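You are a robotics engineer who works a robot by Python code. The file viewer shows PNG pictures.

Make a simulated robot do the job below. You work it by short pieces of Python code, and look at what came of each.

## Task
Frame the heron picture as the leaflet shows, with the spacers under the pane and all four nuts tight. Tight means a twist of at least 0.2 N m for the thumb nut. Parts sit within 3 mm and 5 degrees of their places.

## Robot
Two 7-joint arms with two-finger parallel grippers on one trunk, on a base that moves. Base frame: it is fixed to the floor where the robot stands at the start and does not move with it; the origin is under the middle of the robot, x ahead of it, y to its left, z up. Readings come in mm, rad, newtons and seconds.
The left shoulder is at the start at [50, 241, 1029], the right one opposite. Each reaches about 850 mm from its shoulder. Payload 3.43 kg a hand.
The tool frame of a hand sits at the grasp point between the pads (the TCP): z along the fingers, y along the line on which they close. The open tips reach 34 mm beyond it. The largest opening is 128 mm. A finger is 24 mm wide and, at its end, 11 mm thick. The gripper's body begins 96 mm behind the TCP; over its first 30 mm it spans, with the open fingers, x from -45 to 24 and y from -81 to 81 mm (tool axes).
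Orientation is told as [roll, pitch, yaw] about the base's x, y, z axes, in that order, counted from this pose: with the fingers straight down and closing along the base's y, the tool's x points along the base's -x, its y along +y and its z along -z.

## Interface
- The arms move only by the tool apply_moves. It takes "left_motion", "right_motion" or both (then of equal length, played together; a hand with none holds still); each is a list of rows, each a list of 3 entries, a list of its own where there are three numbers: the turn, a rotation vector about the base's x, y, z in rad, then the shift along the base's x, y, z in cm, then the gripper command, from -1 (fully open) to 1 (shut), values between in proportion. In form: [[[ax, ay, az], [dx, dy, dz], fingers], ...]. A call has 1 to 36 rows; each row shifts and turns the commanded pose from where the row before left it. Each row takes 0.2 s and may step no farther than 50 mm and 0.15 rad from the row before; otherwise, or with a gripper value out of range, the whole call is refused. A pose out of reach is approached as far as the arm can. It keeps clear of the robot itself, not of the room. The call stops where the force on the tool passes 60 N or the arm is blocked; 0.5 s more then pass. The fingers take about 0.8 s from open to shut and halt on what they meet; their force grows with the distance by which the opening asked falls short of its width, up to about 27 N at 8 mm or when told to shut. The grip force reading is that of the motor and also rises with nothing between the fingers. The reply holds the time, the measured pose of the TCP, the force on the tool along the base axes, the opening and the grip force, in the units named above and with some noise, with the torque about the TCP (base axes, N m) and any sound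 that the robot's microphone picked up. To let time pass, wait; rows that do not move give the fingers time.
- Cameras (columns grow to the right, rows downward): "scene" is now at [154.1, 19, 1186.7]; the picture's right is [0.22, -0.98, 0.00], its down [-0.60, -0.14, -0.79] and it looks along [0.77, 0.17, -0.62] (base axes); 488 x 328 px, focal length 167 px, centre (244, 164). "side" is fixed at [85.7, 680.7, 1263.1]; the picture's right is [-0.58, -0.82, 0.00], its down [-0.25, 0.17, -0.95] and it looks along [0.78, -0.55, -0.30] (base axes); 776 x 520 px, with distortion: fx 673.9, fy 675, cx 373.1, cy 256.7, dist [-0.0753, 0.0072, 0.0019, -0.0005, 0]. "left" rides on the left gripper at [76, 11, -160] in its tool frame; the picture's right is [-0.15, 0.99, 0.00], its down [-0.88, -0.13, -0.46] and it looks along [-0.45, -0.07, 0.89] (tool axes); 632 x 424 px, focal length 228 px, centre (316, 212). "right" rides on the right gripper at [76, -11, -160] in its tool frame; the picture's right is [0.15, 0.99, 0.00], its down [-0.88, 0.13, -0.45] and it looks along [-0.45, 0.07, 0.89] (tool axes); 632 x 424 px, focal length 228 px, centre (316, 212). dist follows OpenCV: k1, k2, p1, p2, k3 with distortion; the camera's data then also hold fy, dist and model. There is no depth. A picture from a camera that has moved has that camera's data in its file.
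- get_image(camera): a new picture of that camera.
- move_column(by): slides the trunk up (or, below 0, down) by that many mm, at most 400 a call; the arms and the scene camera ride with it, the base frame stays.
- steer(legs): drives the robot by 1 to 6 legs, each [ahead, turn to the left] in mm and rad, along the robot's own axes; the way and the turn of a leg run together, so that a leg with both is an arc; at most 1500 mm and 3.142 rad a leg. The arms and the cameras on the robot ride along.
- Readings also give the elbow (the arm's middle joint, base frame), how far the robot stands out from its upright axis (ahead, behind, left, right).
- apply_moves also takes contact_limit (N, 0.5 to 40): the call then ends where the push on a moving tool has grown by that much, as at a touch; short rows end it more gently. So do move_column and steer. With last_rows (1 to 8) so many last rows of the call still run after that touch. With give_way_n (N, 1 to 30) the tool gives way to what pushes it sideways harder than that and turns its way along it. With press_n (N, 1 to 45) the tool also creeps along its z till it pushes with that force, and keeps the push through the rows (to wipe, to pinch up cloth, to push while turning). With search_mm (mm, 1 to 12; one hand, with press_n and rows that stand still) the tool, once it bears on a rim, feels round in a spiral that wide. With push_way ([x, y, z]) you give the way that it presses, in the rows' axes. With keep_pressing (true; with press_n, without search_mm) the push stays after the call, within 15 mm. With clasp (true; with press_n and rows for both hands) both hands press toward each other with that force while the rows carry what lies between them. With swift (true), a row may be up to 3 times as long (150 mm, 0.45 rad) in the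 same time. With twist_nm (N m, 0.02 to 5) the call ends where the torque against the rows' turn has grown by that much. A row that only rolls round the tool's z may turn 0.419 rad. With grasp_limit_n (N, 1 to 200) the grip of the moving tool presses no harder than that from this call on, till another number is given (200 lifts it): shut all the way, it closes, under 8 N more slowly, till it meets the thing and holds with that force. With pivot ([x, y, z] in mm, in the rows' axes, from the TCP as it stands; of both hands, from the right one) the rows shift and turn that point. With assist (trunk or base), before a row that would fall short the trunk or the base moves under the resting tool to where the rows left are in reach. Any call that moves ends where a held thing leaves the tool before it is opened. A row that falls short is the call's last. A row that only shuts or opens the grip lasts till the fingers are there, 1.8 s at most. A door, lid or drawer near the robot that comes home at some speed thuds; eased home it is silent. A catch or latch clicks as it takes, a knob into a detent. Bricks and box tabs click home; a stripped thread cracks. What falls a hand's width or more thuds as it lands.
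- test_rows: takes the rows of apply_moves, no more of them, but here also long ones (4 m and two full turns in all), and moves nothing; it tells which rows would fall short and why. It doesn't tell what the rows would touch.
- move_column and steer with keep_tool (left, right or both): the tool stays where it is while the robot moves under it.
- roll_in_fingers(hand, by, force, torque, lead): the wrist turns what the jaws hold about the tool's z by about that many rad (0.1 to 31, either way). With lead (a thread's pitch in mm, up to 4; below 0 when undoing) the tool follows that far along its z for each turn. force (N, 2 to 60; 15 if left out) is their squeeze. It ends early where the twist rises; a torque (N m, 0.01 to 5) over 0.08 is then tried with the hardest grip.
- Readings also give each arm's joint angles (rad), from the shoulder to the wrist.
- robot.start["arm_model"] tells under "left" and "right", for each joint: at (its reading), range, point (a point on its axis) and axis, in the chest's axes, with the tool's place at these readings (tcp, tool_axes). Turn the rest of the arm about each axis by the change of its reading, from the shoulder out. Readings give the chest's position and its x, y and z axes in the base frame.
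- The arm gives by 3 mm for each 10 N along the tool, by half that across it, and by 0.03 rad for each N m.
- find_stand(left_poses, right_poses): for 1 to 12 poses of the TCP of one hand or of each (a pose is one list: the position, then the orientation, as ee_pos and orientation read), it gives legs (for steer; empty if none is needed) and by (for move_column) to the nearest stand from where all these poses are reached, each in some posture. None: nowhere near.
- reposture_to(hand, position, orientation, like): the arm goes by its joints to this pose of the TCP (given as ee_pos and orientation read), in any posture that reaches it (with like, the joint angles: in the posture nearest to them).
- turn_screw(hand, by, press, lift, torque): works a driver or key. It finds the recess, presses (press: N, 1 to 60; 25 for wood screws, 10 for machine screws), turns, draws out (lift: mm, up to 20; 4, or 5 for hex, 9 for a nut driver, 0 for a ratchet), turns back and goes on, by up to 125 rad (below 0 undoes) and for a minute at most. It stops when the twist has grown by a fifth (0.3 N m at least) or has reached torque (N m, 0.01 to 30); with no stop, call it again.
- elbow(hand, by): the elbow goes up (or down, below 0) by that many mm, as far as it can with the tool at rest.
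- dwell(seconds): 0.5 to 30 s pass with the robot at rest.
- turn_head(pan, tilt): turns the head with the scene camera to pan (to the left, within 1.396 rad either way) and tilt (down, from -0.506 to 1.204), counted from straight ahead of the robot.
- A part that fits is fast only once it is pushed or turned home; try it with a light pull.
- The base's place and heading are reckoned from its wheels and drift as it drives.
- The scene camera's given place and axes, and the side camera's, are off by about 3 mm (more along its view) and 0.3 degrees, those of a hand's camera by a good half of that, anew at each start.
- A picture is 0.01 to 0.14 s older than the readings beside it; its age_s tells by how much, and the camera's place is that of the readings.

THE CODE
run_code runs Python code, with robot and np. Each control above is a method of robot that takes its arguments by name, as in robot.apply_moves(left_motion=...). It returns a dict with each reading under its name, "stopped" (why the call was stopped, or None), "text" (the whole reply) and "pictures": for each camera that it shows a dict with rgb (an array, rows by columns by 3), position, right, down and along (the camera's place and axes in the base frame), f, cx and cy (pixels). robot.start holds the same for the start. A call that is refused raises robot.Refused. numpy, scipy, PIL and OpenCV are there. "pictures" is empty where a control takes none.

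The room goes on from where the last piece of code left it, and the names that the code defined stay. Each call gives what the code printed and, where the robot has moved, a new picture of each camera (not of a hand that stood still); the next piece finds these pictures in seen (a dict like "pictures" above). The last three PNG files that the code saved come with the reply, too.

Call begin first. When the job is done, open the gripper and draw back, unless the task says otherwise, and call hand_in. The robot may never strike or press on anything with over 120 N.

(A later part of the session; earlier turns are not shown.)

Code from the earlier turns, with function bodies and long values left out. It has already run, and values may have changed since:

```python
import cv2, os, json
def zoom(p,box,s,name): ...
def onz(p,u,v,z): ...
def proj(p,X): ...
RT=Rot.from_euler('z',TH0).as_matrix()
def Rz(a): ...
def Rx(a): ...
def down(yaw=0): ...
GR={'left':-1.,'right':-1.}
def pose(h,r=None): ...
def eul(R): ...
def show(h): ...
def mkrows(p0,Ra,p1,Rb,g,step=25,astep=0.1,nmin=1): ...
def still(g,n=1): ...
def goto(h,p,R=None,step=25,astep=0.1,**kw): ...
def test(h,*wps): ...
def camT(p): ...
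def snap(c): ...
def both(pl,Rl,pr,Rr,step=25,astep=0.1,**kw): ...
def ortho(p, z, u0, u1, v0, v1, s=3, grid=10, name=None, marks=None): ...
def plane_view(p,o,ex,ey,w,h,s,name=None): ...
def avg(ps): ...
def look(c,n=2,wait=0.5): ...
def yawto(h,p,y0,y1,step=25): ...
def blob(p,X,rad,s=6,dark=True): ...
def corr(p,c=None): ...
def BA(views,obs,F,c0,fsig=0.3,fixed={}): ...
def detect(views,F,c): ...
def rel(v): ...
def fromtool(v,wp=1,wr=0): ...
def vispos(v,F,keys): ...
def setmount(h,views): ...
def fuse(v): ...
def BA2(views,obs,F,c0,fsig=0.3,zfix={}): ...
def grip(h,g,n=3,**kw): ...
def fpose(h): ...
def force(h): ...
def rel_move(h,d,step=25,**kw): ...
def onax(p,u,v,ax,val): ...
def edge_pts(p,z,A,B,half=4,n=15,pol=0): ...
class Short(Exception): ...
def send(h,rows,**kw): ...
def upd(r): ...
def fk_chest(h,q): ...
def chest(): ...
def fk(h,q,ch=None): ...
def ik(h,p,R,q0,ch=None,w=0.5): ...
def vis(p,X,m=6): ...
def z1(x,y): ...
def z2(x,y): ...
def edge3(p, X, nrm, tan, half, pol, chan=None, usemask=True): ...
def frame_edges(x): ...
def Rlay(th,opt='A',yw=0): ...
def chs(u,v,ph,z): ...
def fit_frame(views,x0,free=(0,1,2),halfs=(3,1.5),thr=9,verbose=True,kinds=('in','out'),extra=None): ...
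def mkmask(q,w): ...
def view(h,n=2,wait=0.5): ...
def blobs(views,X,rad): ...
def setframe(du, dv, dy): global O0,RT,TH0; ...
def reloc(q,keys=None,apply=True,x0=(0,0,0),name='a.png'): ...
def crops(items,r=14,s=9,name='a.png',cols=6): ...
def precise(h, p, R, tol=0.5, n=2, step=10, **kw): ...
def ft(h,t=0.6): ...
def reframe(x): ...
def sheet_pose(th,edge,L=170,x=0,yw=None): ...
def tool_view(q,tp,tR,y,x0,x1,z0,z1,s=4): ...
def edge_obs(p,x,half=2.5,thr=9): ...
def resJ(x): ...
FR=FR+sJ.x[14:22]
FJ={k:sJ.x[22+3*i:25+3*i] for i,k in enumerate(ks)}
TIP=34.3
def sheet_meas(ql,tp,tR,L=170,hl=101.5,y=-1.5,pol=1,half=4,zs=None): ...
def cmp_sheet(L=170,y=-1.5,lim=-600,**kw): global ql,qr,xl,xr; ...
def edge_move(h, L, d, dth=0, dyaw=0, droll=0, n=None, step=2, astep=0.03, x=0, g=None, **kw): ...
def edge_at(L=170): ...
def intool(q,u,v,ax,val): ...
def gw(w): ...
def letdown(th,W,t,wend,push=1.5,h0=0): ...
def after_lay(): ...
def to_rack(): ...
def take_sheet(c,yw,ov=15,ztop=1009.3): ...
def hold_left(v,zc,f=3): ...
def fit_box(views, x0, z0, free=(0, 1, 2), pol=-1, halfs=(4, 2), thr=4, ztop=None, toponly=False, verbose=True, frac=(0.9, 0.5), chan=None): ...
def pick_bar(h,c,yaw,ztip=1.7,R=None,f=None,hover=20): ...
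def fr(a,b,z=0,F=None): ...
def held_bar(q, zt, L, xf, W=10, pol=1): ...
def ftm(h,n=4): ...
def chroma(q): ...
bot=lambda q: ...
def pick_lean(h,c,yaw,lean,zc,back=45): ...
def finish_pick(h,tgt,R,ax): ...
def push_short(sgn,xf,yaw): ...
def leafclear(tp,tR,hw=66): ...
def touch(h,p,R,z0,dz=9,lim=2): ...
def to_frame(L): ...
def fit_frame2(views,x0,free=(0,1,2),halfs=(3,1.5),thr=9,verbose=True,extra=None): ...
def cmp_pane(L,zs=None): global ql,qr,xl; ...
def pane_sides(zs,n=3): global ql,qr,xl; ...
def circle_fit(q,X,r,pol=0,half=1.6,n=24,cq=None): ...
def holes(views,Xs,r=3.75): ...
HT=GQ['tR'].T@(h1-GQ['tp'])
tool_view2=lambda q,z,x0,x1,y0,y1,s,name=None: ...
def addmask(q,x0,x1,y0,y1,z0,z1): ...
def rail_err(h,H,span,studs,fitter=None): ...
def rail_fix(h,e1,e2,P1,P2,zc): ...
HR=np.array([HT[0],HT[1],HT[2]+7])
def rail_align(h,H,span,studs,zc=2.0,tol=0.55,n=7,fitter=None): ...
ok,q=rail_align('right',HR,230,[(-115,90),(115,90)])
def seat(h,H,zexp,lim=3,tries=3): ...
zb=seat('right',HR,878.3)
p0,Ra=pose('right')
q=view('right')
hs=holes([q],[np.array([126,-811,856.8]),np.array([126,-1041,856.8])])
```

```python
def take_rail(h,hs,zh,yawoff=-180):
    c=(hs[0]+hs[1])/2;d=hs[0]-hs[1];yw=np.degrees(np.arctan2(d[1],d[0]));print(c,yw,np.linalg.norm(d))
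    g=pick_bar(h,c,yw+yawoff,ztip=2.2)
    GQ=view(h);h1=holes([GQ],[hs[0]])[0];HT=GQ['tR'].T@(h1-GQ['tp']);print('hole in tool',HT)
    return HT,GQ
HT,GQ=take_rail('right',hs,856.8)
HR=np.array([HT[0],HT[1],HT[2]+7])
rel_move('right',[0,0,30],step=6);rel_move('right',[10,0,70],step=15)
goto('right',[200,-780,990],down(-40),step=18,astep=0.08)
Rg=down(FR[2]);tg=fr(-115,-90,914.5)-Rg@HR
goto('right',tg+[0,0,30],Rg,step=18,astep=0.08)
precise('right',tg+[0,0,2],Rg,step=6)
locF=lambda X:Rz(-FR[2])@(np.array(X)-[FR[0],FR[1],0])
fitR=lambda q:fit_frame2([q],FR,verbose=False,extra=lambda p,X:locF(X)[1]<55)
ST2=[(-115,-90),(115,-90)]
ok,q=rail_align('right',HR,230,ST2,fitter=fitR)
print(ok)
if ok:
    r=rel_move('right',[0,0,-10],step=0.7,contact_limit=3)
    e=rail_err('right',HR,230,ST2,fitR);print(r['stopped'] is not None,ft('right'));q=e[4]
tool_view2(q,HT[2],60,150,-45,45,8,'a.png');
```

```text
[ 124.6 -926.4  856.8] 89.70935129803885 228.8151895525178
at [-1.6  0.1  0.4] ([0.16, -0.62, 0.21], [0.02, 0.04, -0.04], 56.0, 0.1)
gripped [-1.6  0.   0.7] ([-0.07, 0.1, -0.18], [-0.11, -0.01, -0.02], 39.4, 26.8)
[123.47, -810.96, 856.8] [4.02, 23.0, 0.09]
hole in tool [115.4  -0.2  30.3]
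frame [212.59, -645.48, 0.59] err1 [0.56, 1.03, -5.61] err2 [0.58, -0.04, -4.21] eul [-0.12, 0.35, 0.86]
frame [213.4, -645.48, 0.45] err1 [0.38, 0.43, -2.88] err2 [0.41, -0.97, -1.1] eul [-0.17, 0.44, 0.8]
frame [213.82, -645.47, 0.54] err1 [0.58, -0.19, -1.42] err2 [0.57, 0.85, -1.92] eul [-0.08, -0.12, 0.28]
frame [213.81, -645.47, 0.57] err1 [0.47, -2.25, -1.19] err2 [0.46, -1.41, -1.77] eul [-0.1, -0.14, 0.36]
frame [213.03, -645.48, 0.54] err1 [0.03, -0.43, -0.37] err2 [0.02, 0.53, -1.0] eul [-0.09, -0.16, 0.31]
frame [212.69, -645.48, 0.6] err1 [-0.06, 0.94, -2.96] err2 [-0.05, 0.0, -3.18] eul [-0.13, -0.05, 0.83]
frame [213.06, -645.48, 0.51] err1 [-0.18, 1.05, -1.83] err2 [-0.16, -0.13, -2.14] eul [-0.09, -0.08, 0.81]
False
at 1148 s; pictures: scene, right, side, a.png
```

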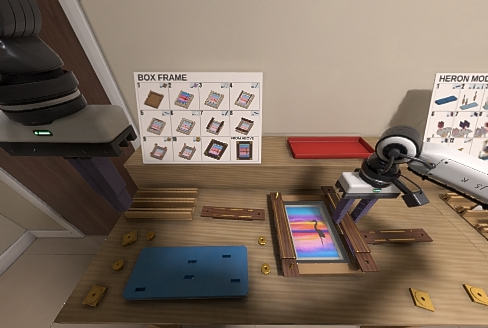

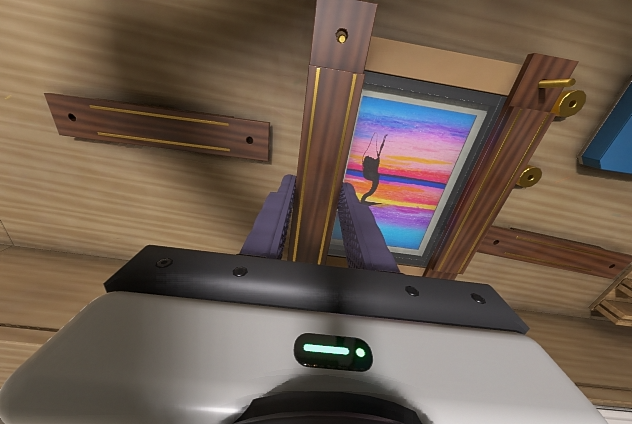

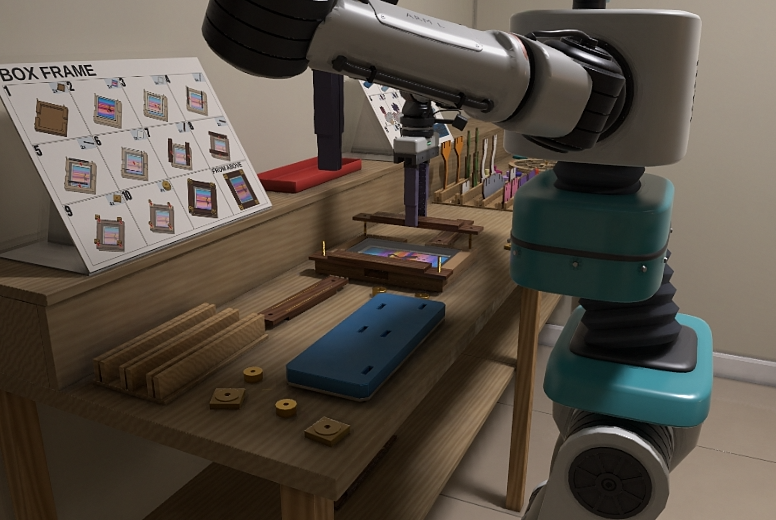

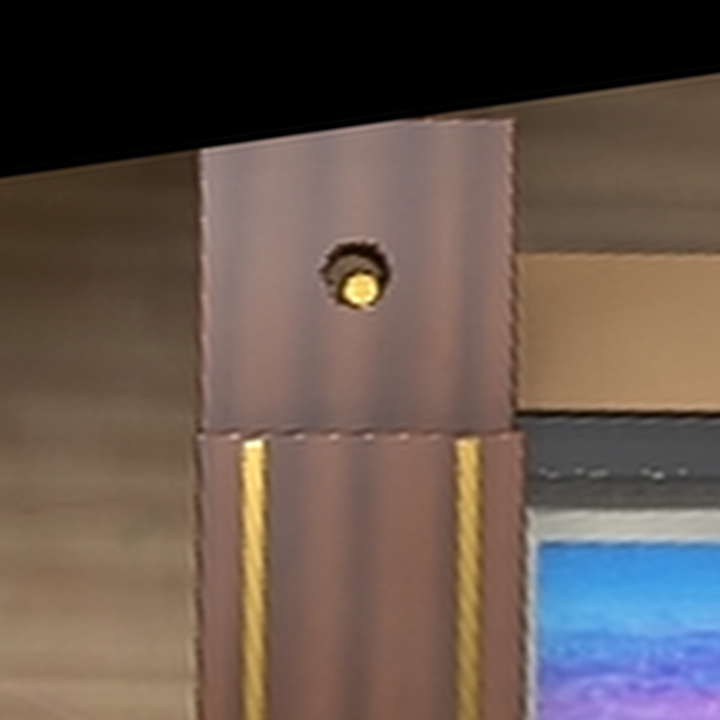

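```python
def stud_in_hole(q,HT,zs,show=None):
    # centre of the bright stud top seen through the hole -> tool x,y
    s=10;im=tool_view2(q,HT[2],HT[0]-6,HT[0]+6,HT[1]-6,HT[1]+6,s).astype(float)
    Y,X=np.mgrid[:im.shape[0],:im.shape[1]];g=im[...,0]+im[...,1]-im[...,2];g[np.hypot(Y-60,X-60)>42]=0
    g=cv2.GaussianBlur(g,(0,0),4);m=g>0.5*(g.max()+np.median(g[np.hypot(Y-60,X-60)<40]))
    n,lab=cv2.connectedComponents(m.astype(np.uint8));m=lab==lab[np.unravel_index(g.argmax(),g.shape)]
    P=q['tp']+q['tR']@np.array([HT[0]+6-(Y[m].mean()+.5)/s,HT[1]-6+(X[m].mean()+.5)/s,HT[2]])
    return onz(q,*proj(q,P)[0],zs),m.sum()/s/s
def turn_z(h,deg,piv=(0,0,0)):
    return send(h,[[[0,0,float(np.radians(deg))],[0,0,0],GR[h]]],pivot=(RT@np.array(piv,float)).tolist())
def rail_state(HT,HR,span,studs,fitter):
    e1,e2,P1,P2,q=rail_err('right',HR,span,studs,fitter)
    S_,a=stud_in_hole(q,HT,912);d=(S_-P1)-e1;print('  by stud: err1',np.round(e1+d,2),'err2',np.round(e2+d,2),'area',a);return e1+d,e2+d,q
turn_z('right',-1.0);turn_z('right',0.7)
for i in range(5):
    e1,e2,q=rail_state(HT,HR,230,ST2,fitR)
    if max(np.linalg.norm(e1[:2]),np.linalg.norm(e2[:2]))<0.7: break
    m=(e1+e2)/2*0.8;rel_move('right',[m[0],m[1],0])
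else: raise Short()
r=rel_move('right',[0,0,-10],step=0.7,contact_limit=3)
e=rail_err('right',HR,230,ST2,fitR);print(r['stopped'] is not None,ft('right'));q=e[4]
tool_view2(q,HT[2],60,150,-45,45,8,'a.png');
```

```text
frame [214.1, -645.47, 0.43] err1 [-0.26, -1.7, -2.72] err2 [-0.26, -0.7, -3.06] eul [-0.08, -0.09, 0.17]
  by stud: err1 [-0.1 -0.8 -2.7] err2 [-0.2  0.2 -3.1] area 6.51
frame [214.08, -645.47, 0.48] err1 [-0.14, -1.73, -2.72] err2 [-0.15, -0.46, -3.06] eul [-0.09, -0.08, 0.16]
  by stud: err1 [-0.1 -0.7 -2.7] err2 [-0.1  0.6 -3.1] area 6.4
frame [213.3, -645.48, 0.34] err1 [-0.36, 0.63, -1.37] err2 [-0.36, 1.26, -1.69] eul [-0.16, -0.08, 0.19]
  by stud: err1 [ 0.1 -0.  -1.4] err2 [ 0.1  0.6 -1.7] area 10.040000000000001
frame [213.18, -645.48, 0.38] err1 [-1.24, 1.48, 8.66] err2 [-1.24, 1.85, 8.52] eul [-0.08, -0.04, 0.29]
False ([-0.21, 0.53, -1.15], [0.01, 0.03, 0.05], 39.4, 26.6)
at 1155 s; pictures: scene, right, side, a.png
```

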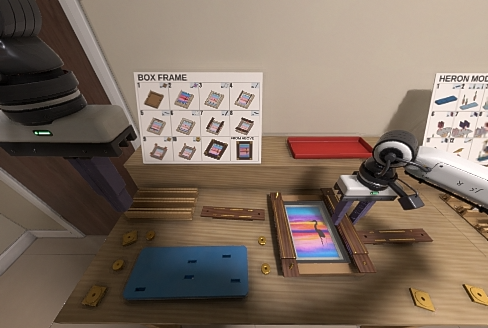

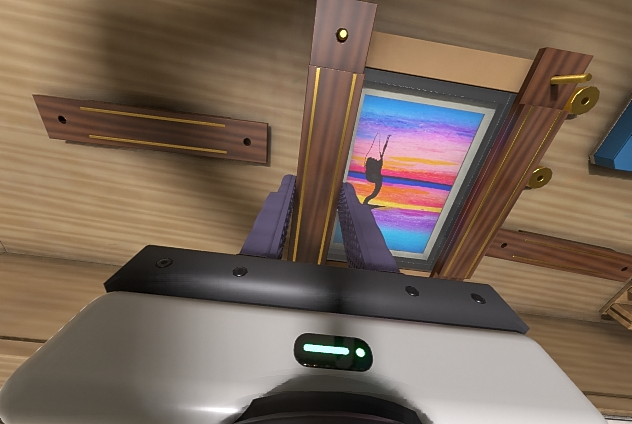

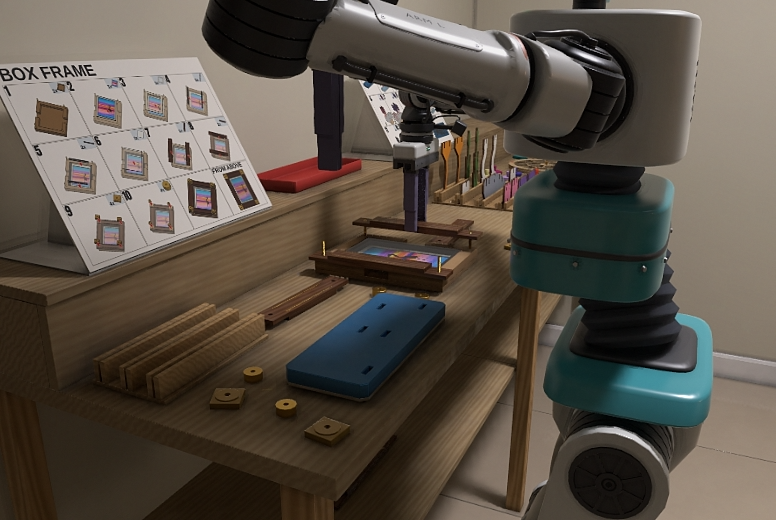

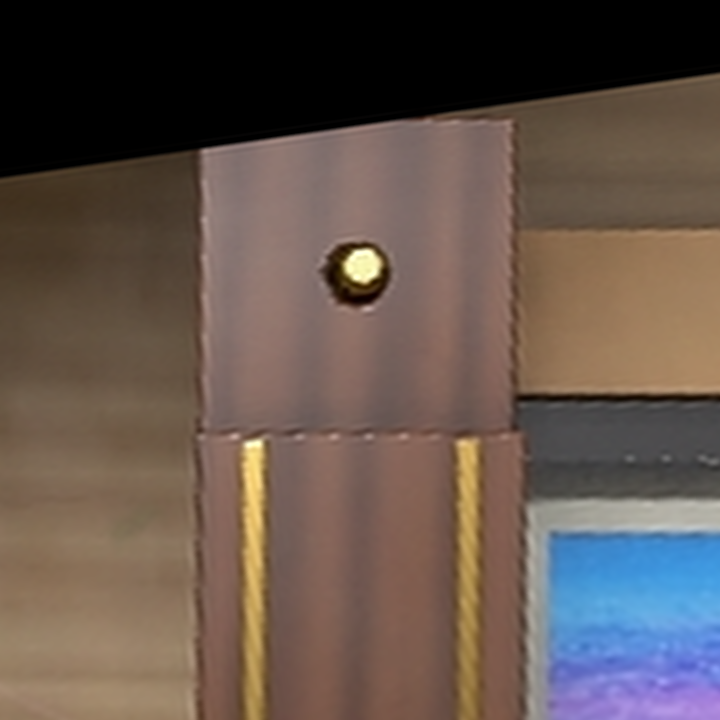

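```python
zb=seat('right',HR,878.3)
assert zb<880
grip('right',gw(56),3)
rel_move('right',[0,0,30],step=6);rel_move('right',[0,0,40],step=15)
goto('right',[195,-860,985],down(-88),step=20)
goto('right',[193,-900,950],down(-88),step=15);q=view('right')
hs=holes([q],[FJ['SA1'],FJ['SA2']])
if not vis(q,FJ['SA2'],8): hs=[hs[0],hs[0]+(FJ['SA2']-FJ['SA1'])]
ortho(q,863.8,130,260,-1040,-760,4,20,'a.png',marks=hs);
assert np.linalg.norm(hs[0]-FJ['SA1'])<3
HT,GQ=take_rail('right',hs,863.8)
```

```text
underside 878.4 ([-0.05, 0.16, 0.32], [0.02, 0.02, 0.0], 39.4, 26.9)
[190.07, -811.75, 863.68] [3.76, 24.0, 0.05]
[196.29, -991.33, 863.98] [3.49, 24.0, 0.06]
[ 193.2 -901.5  863.8] 91.9849255668175 179.68961746866668
at [ 0.7  1.5 -0.4] ([0.33, -0.27, -0.03], [0.02, -0.0, 0.04], 56.6, 0.0)
gripped [ 1.1  1.3 -0.5] ([0.06, -0.45, -0.14], [0.02, 0.01, -0.01], 39.4, 27.3)
[190.81, -813.1, 863.68] [3.78, 24.0, 0.05]
hole in tool [87.1 -0.2 22.3]
at 1181 s; pictures: scene, right, side, a.png
```

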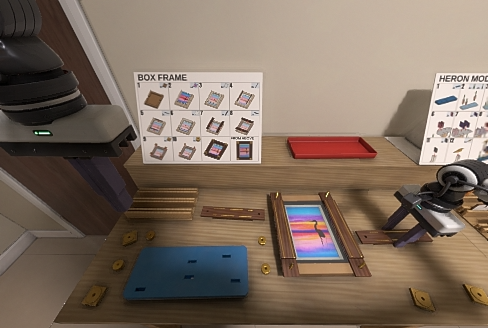

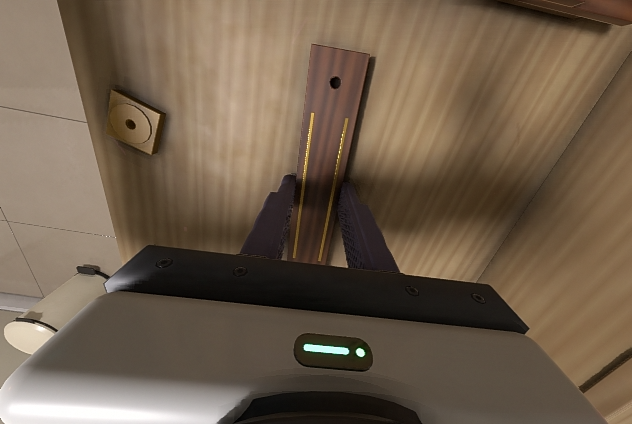

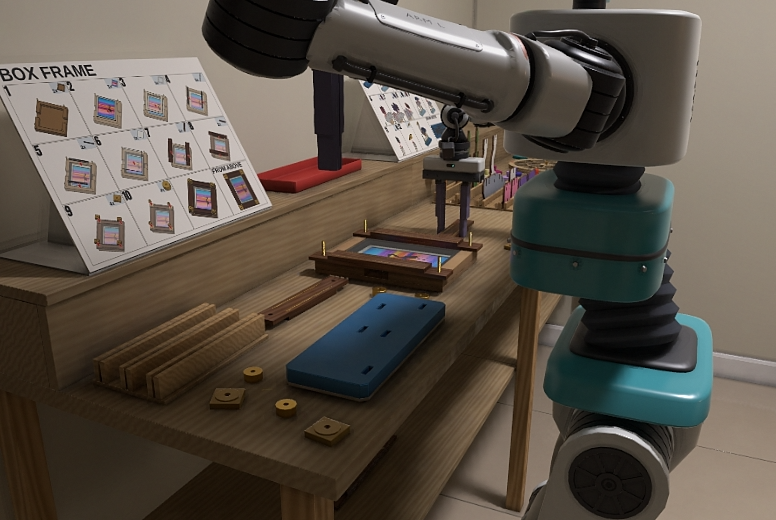

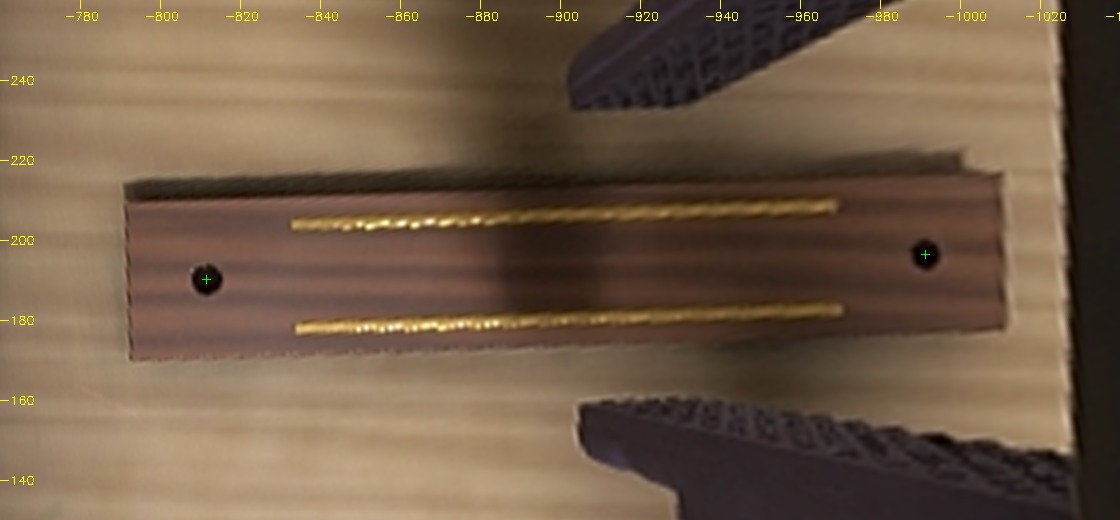

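```python
HR=np.array([HT[0],HT[1],HT[2]+7])
rel_move('right',[0,0,30],step=6);rel_move('right',[10,0,75],step=15)
Rg=down(-90+FR[2]);ST3=[(115,90),(115,-90)];tg=fr(115,90,914.5)-Rg@HR
goto('right',tg+[0,0,40],Rg,step=18,astep=0.08)
precise('right',tg+[0,0,1],Rg,step=6)
fitS=lambda q:FR
e1,e2,q=rail_state(HT,HR,180,ST3,fitS)
tool_view2(q,HT[2],40,130,-45,45,8,'a.png');
```

```text
frame [212.6, -645.48, 0.45] err1 [0.68, -0.47, -2.46] err2 [0.56, -0.48, -3.07] eul [-0.25, -0.19, -89.51]
  by stud: err1 [-1.8  2.2 -2.5] err2 [-1.9  2.2 -3.1] area 2.13
at 1192 s; pictures: scene, right, side, a.png
```

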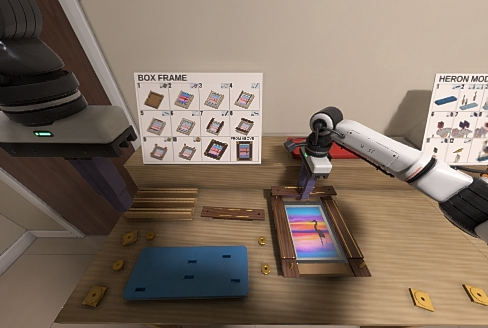

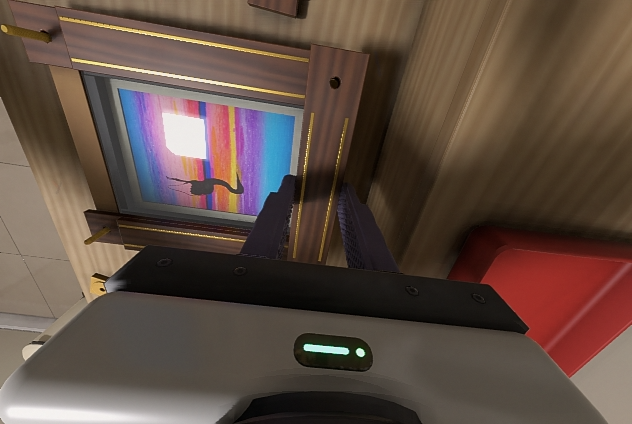

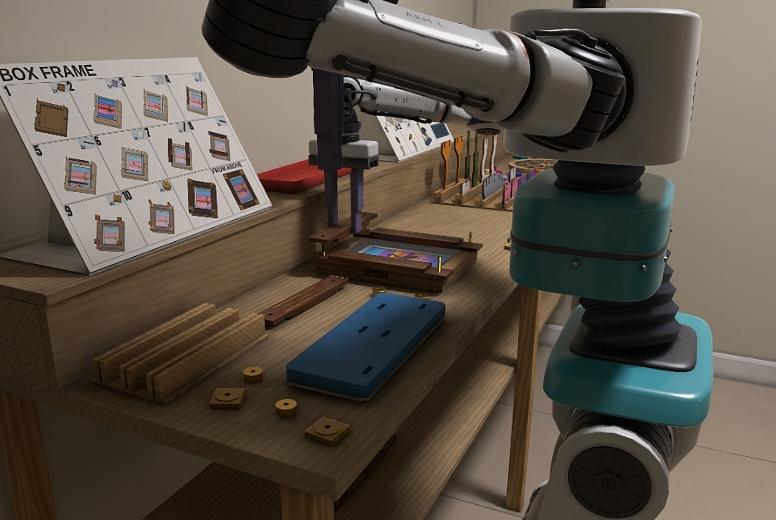

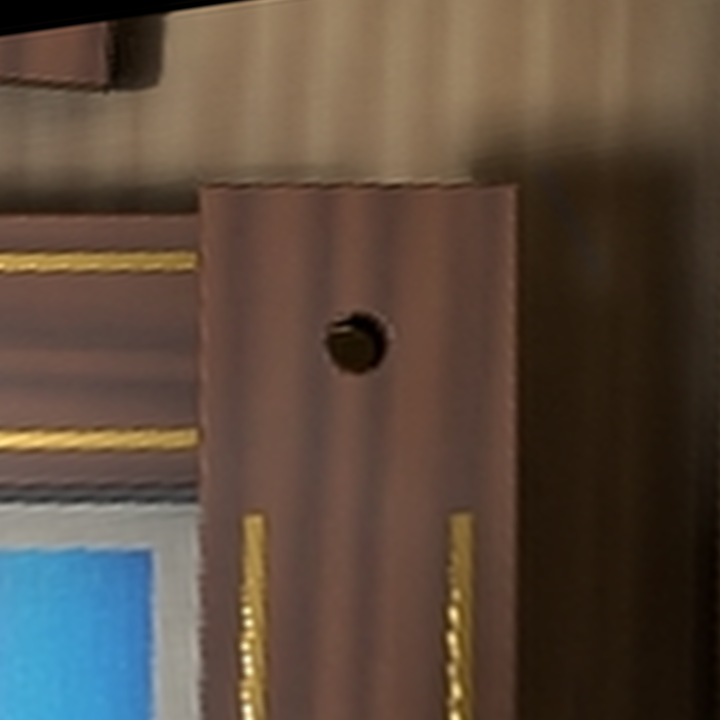

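```python
r=rel_move('right',[0.3,0,-10],step=0.7,contact_limit=3)
e=rail_err('right',HR,180,ST3,fitS);print(r['stopped'] is not None,ft('right'));q=e[4]
tool_view2(q,HT[2],40,130,-45,45,8,'a.png');
if not r['stopped']:
    zb=seat('right',HR+[0,0,7],878.3)
    q=view('right');tool_view2(q,HT[2],40,130,-45,45,8,'b.png');
```

```text
frame [212.6, -645.48, 0.45] err1 [0.53, -0.83, 8.4] err2 [0.37, -0.83, 7.95] eul [-0.3, -0.14, -89.5]
False ([-0.14, -0.2, -0.89], [0.0, 0.01, 0.01], 39.4, 26.7)
underside 879.1 ([-0.14, -0.39, 0.44], [0.12, 0.04, -0.02], 39.4, 27.6)
at 1204 s; pictures: scene, right, side, a.png, b.png
```

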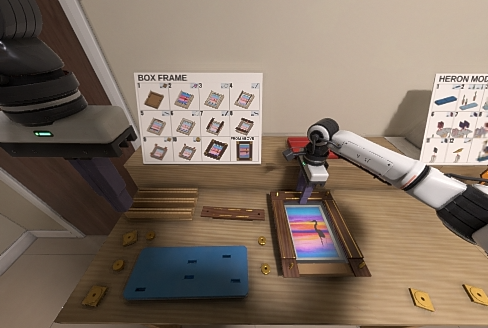

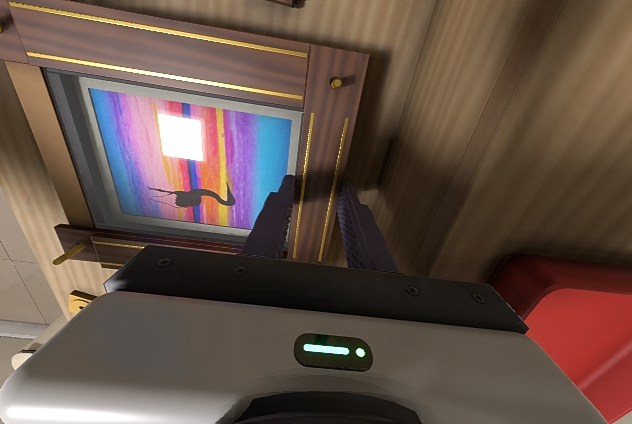

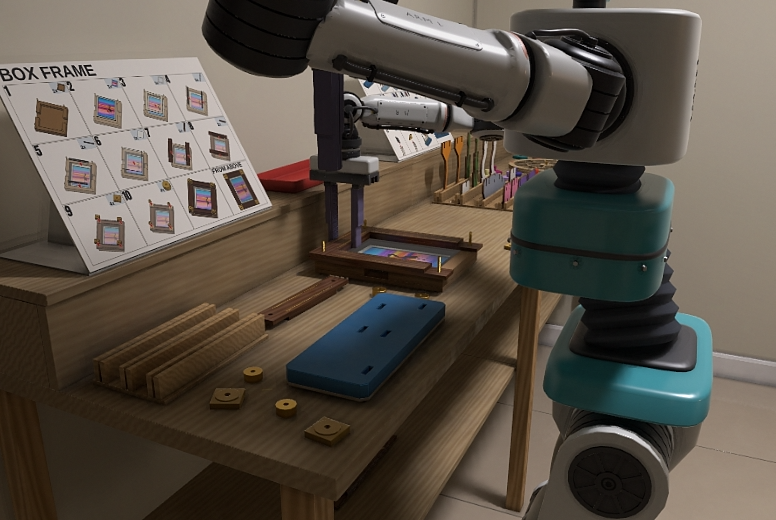

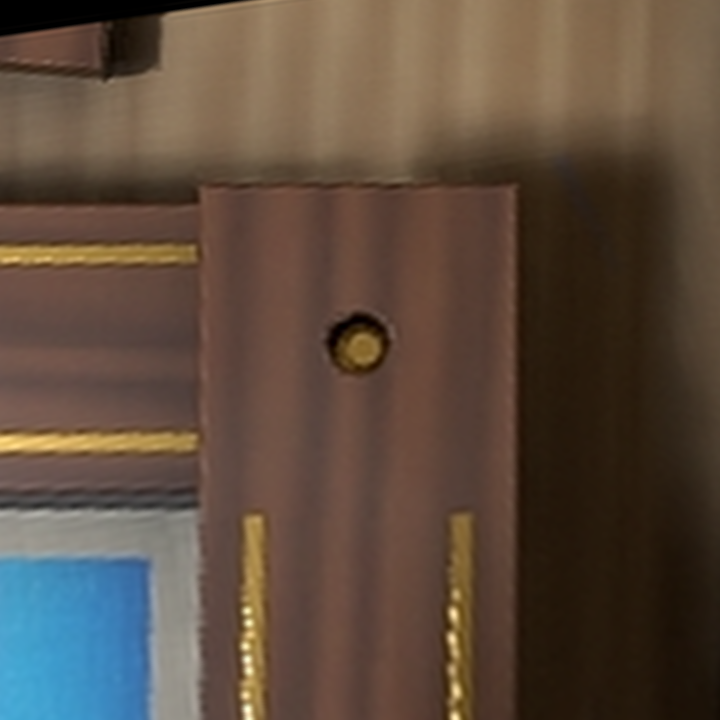

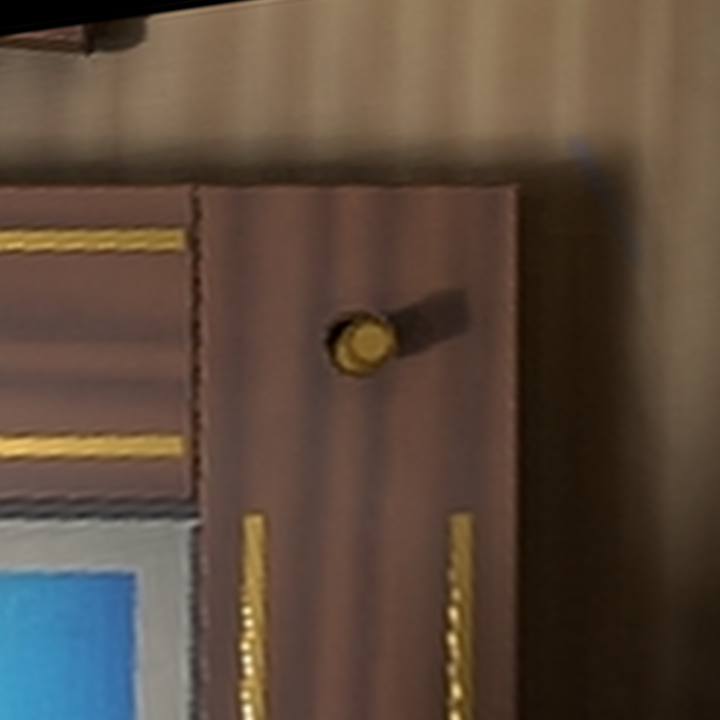

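```python
grip('right',gw(54),3)
rel_move('right',[0,0,30],step=6);rel_move('right',[-20,0,40],step=15)
goto('left',[60,-130,1150],down(0))
goto('right',[270,-450,985],down(-93),step=20)
goto('right',[275,-400,950],down(-93.6),step=15);q=view('right')
hs=holes([q],[FJ['SB2'],FJ['SB1']])
ortho(q,863.8,220,330,-530,-260,4,20,'a.png',marks=hs);
assert np.linalg.norm(hs[0]-FJ['SB2'])<4
HT,GQ=take_rail('right',hs,863.8)
HR=np.array([HT[0],HT[1],HT[2]+7])
rel_move('right',[0,0,30],step=6);rel_move('right',[-20,0,75],step=15)
ST4=[(-115,90),(-115,-90)];tg=fr(-115,90,914.5)-Rg@HR
goto('right',tg+[0,0,45],Rg,step=18,astep=0.08)
precise('right',tg+[0,0,1],Rg,step=6)
e1,e2,q=rail_state(HT,HR,180,ST4,fitS)
tool_view2(q,HT[2],40,130,-45,45,8,'b.png');print(HT)
```

```text
[281.22, -308.28, 863.41] [3.68, 24.0, 0.05]
[269.68, -488.0, 863.21] [3.7, 24.0, 0.05]
[ 275.4 -398.1  863.3] 86.32546073079688 180.09476691970488
at [ 0.2 -0.4  0.7] ([0.22, -0.04, 0.03], [0.0, 0.01, 0.02], 54.3, 0.2)
gripped [ 0.3 -0.5  0.7] ([0.2, -0.15, 0.05], [-0.01, -0.03, 0.02], 39.5, 27.3)
[281.11, -308.17, 863.41] [3.73, 24.0, 0.05]
hole in tool [90.8 -1.  23.1]
frame [212.6, -645.48, 0.45] err1 [-0.72, -0.06, -3.34] err2 [0.41, -0.06, -2.73] eul [0.11, 0.19, -89.91]
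  by stud: err1 [-0.3  0.5 -3.3] err2 [ 0.8  0.5 -2.7] area 7.06
[90.8 -1.  23.1]
at 1234 s; pictures: scene, right, left, side, a.png, b.png
```

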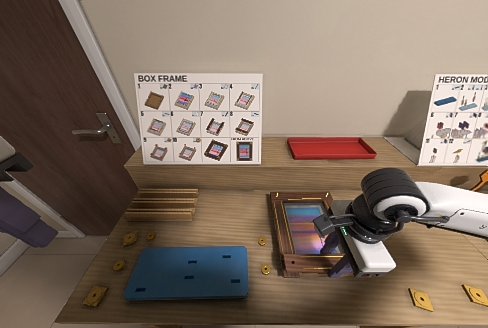

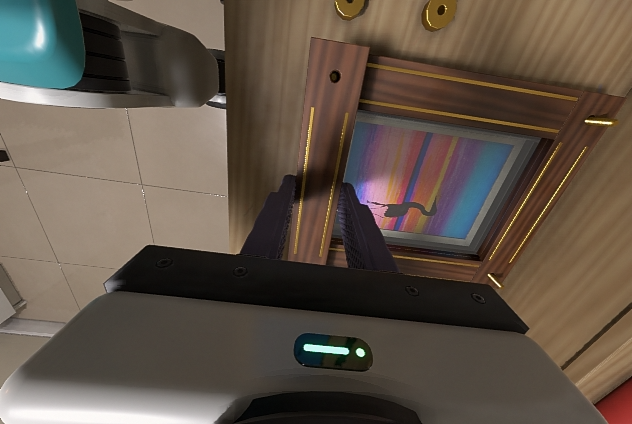

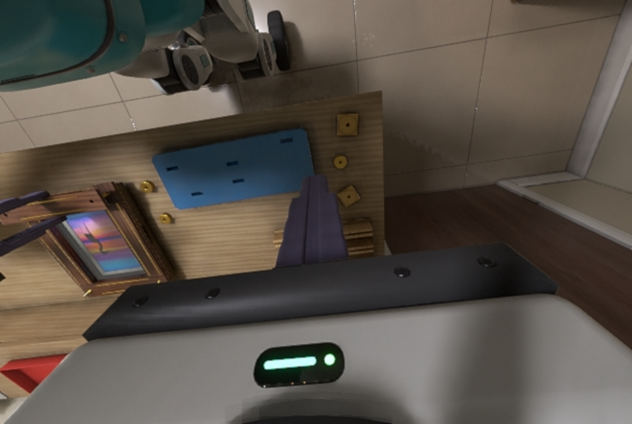

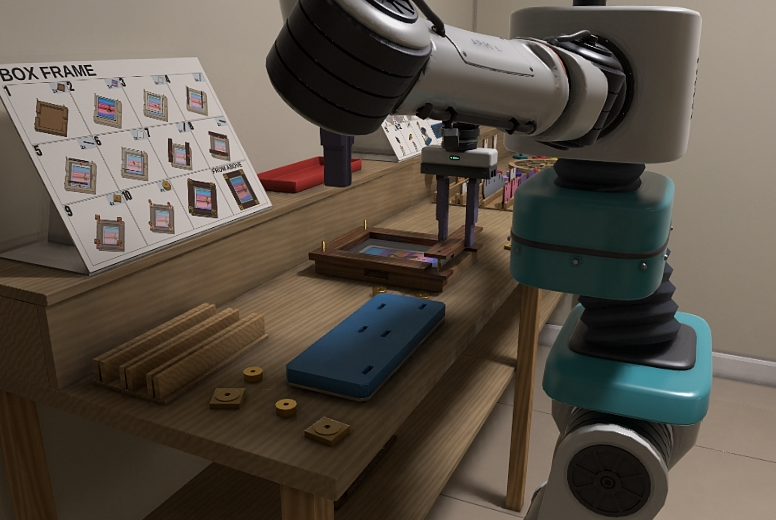

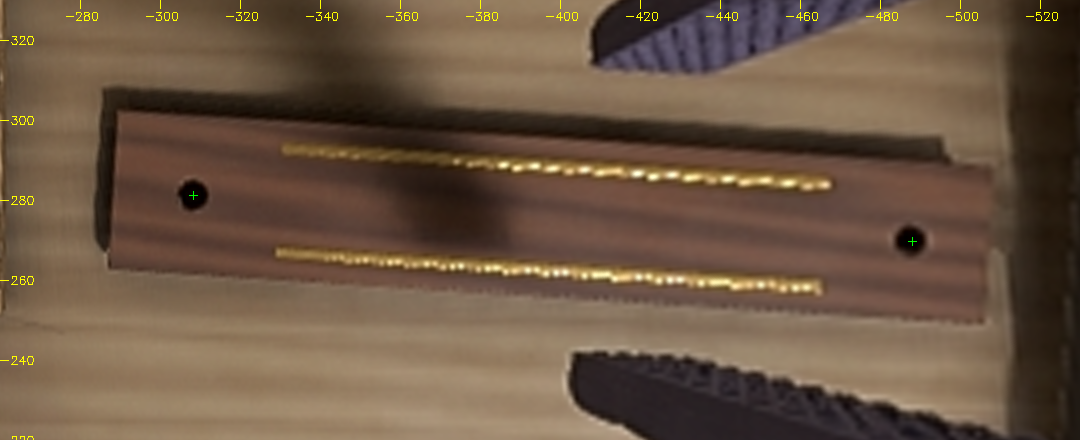

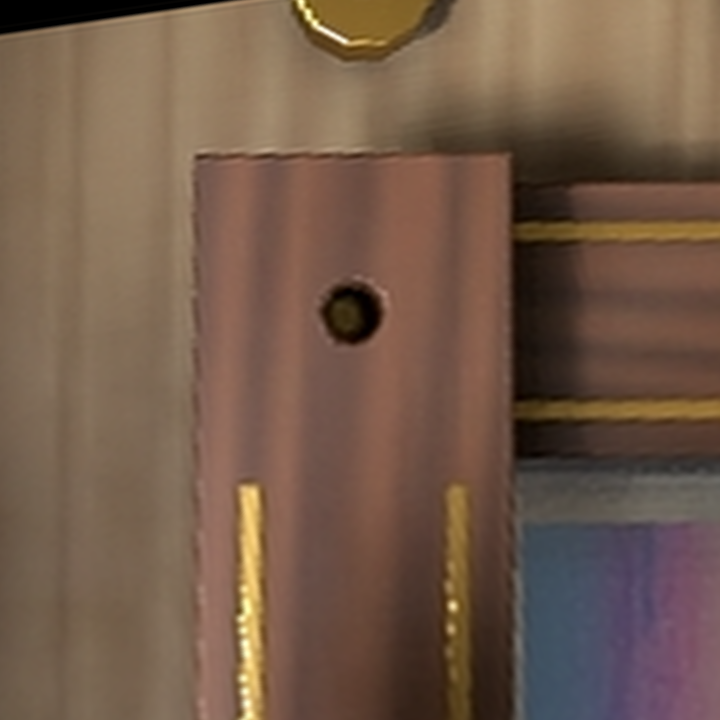

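```python
r=rel_move('right',[-0.2,0.3,-10],step=0.7,contact_limit=3)
e=rail_err('right',HR,180,ST4,fitS);print(r['stopped'] is not None,ft('right'));q=e[4]
tool_view2(q,HT[2],40,130,-45,45,8,'a.png');
if not r['stopped']:
    zb=seat('right',HR+[0,0,7],878.3)
    q=view('right');tool_view2(q,HT[2],40,130,-45,45,8,'b.png');
```

```text
frame [212.6, -645.48, 0.45] err1 [0.22, 0.16, 7.16] err2 [1.24, 0.17, 7.61] eul [0.06, 0.14, -89.87]
False ([0.13, -0.2, -0.75], [0.0, 0.01, -0.02], 39.5, 26.8)
underside 893.5 ([-0.07, 0.08, 0.47], [-0.14, -0.04, -0.04], 39.5, 26.6)
at 1245 s; pictures: scene, right, side, a.png, b.png
```

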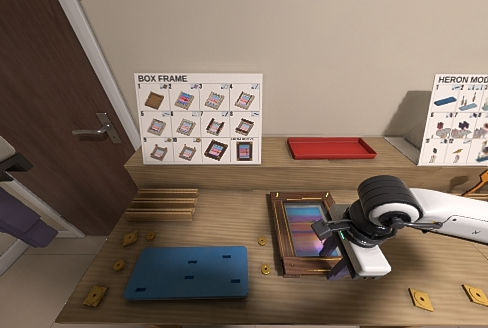

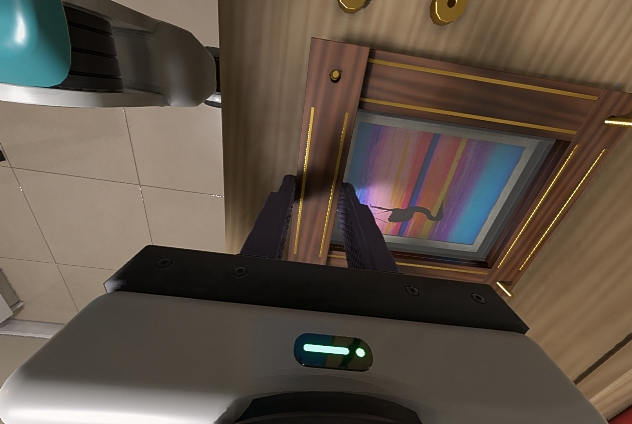

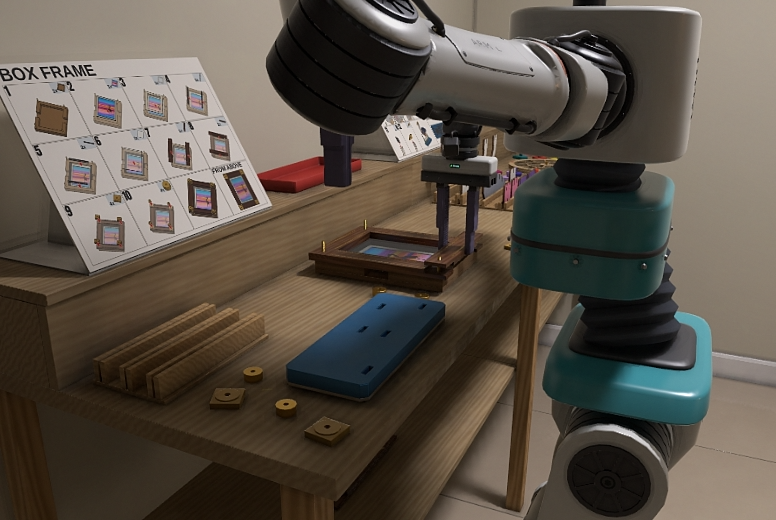

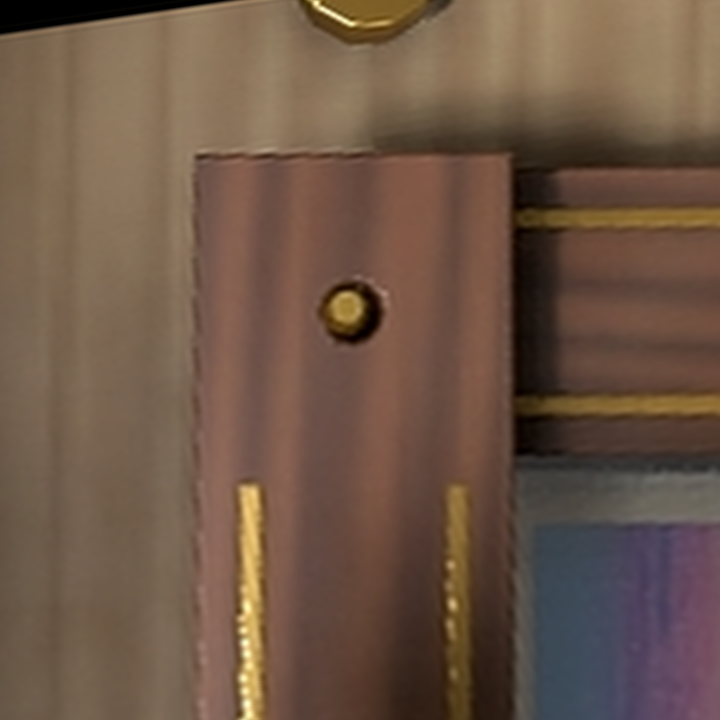

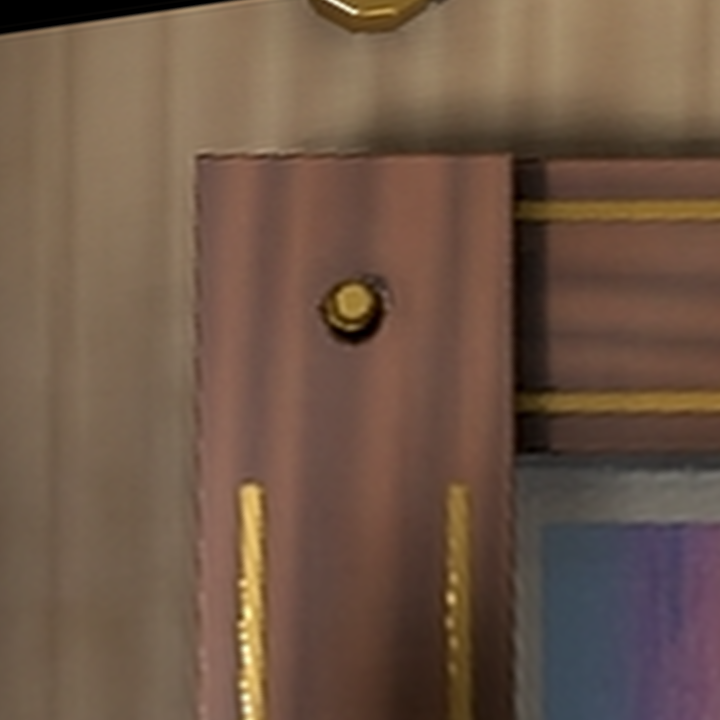

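```python
import inspect
print(fpose('right')[0], HT, HR)
```

```text
[  98.6 -648.4  930.6] [90.8 -1.  23.1] [90.8 -1.  30.1]
at 1246 s; pictures: scene, side
```

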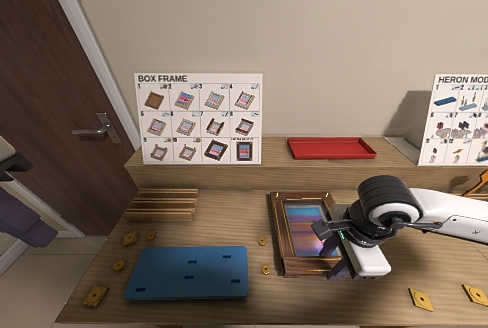

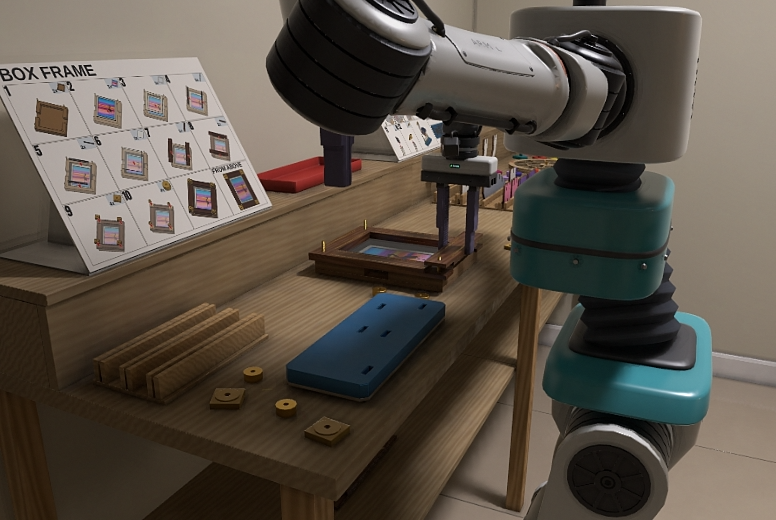

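```python
q=view('right')
print(q['tp'],eul(q['tR']) if True else '', ftm('right'))
from PIL import Image
Image.fromarray(q['rgb']).resize((1264,848),Image.LANCZOS).save('b.png')
tool_view2(q,HT[2],40,130,-45,45,8,'a.png')
s=snap('side'); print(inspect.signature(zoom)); 
Image.fromarray(s['rgb'][195:305,300:500]).resize((1200,660),Image.BICUBIC).save('c.png')
```

```text
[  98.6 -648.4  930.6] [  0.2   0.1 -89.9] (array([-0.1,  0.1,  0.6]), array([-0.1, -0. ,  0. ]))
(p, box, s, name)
at 1249 s; pictures: scene, side, b.png, a.png, c.png
```

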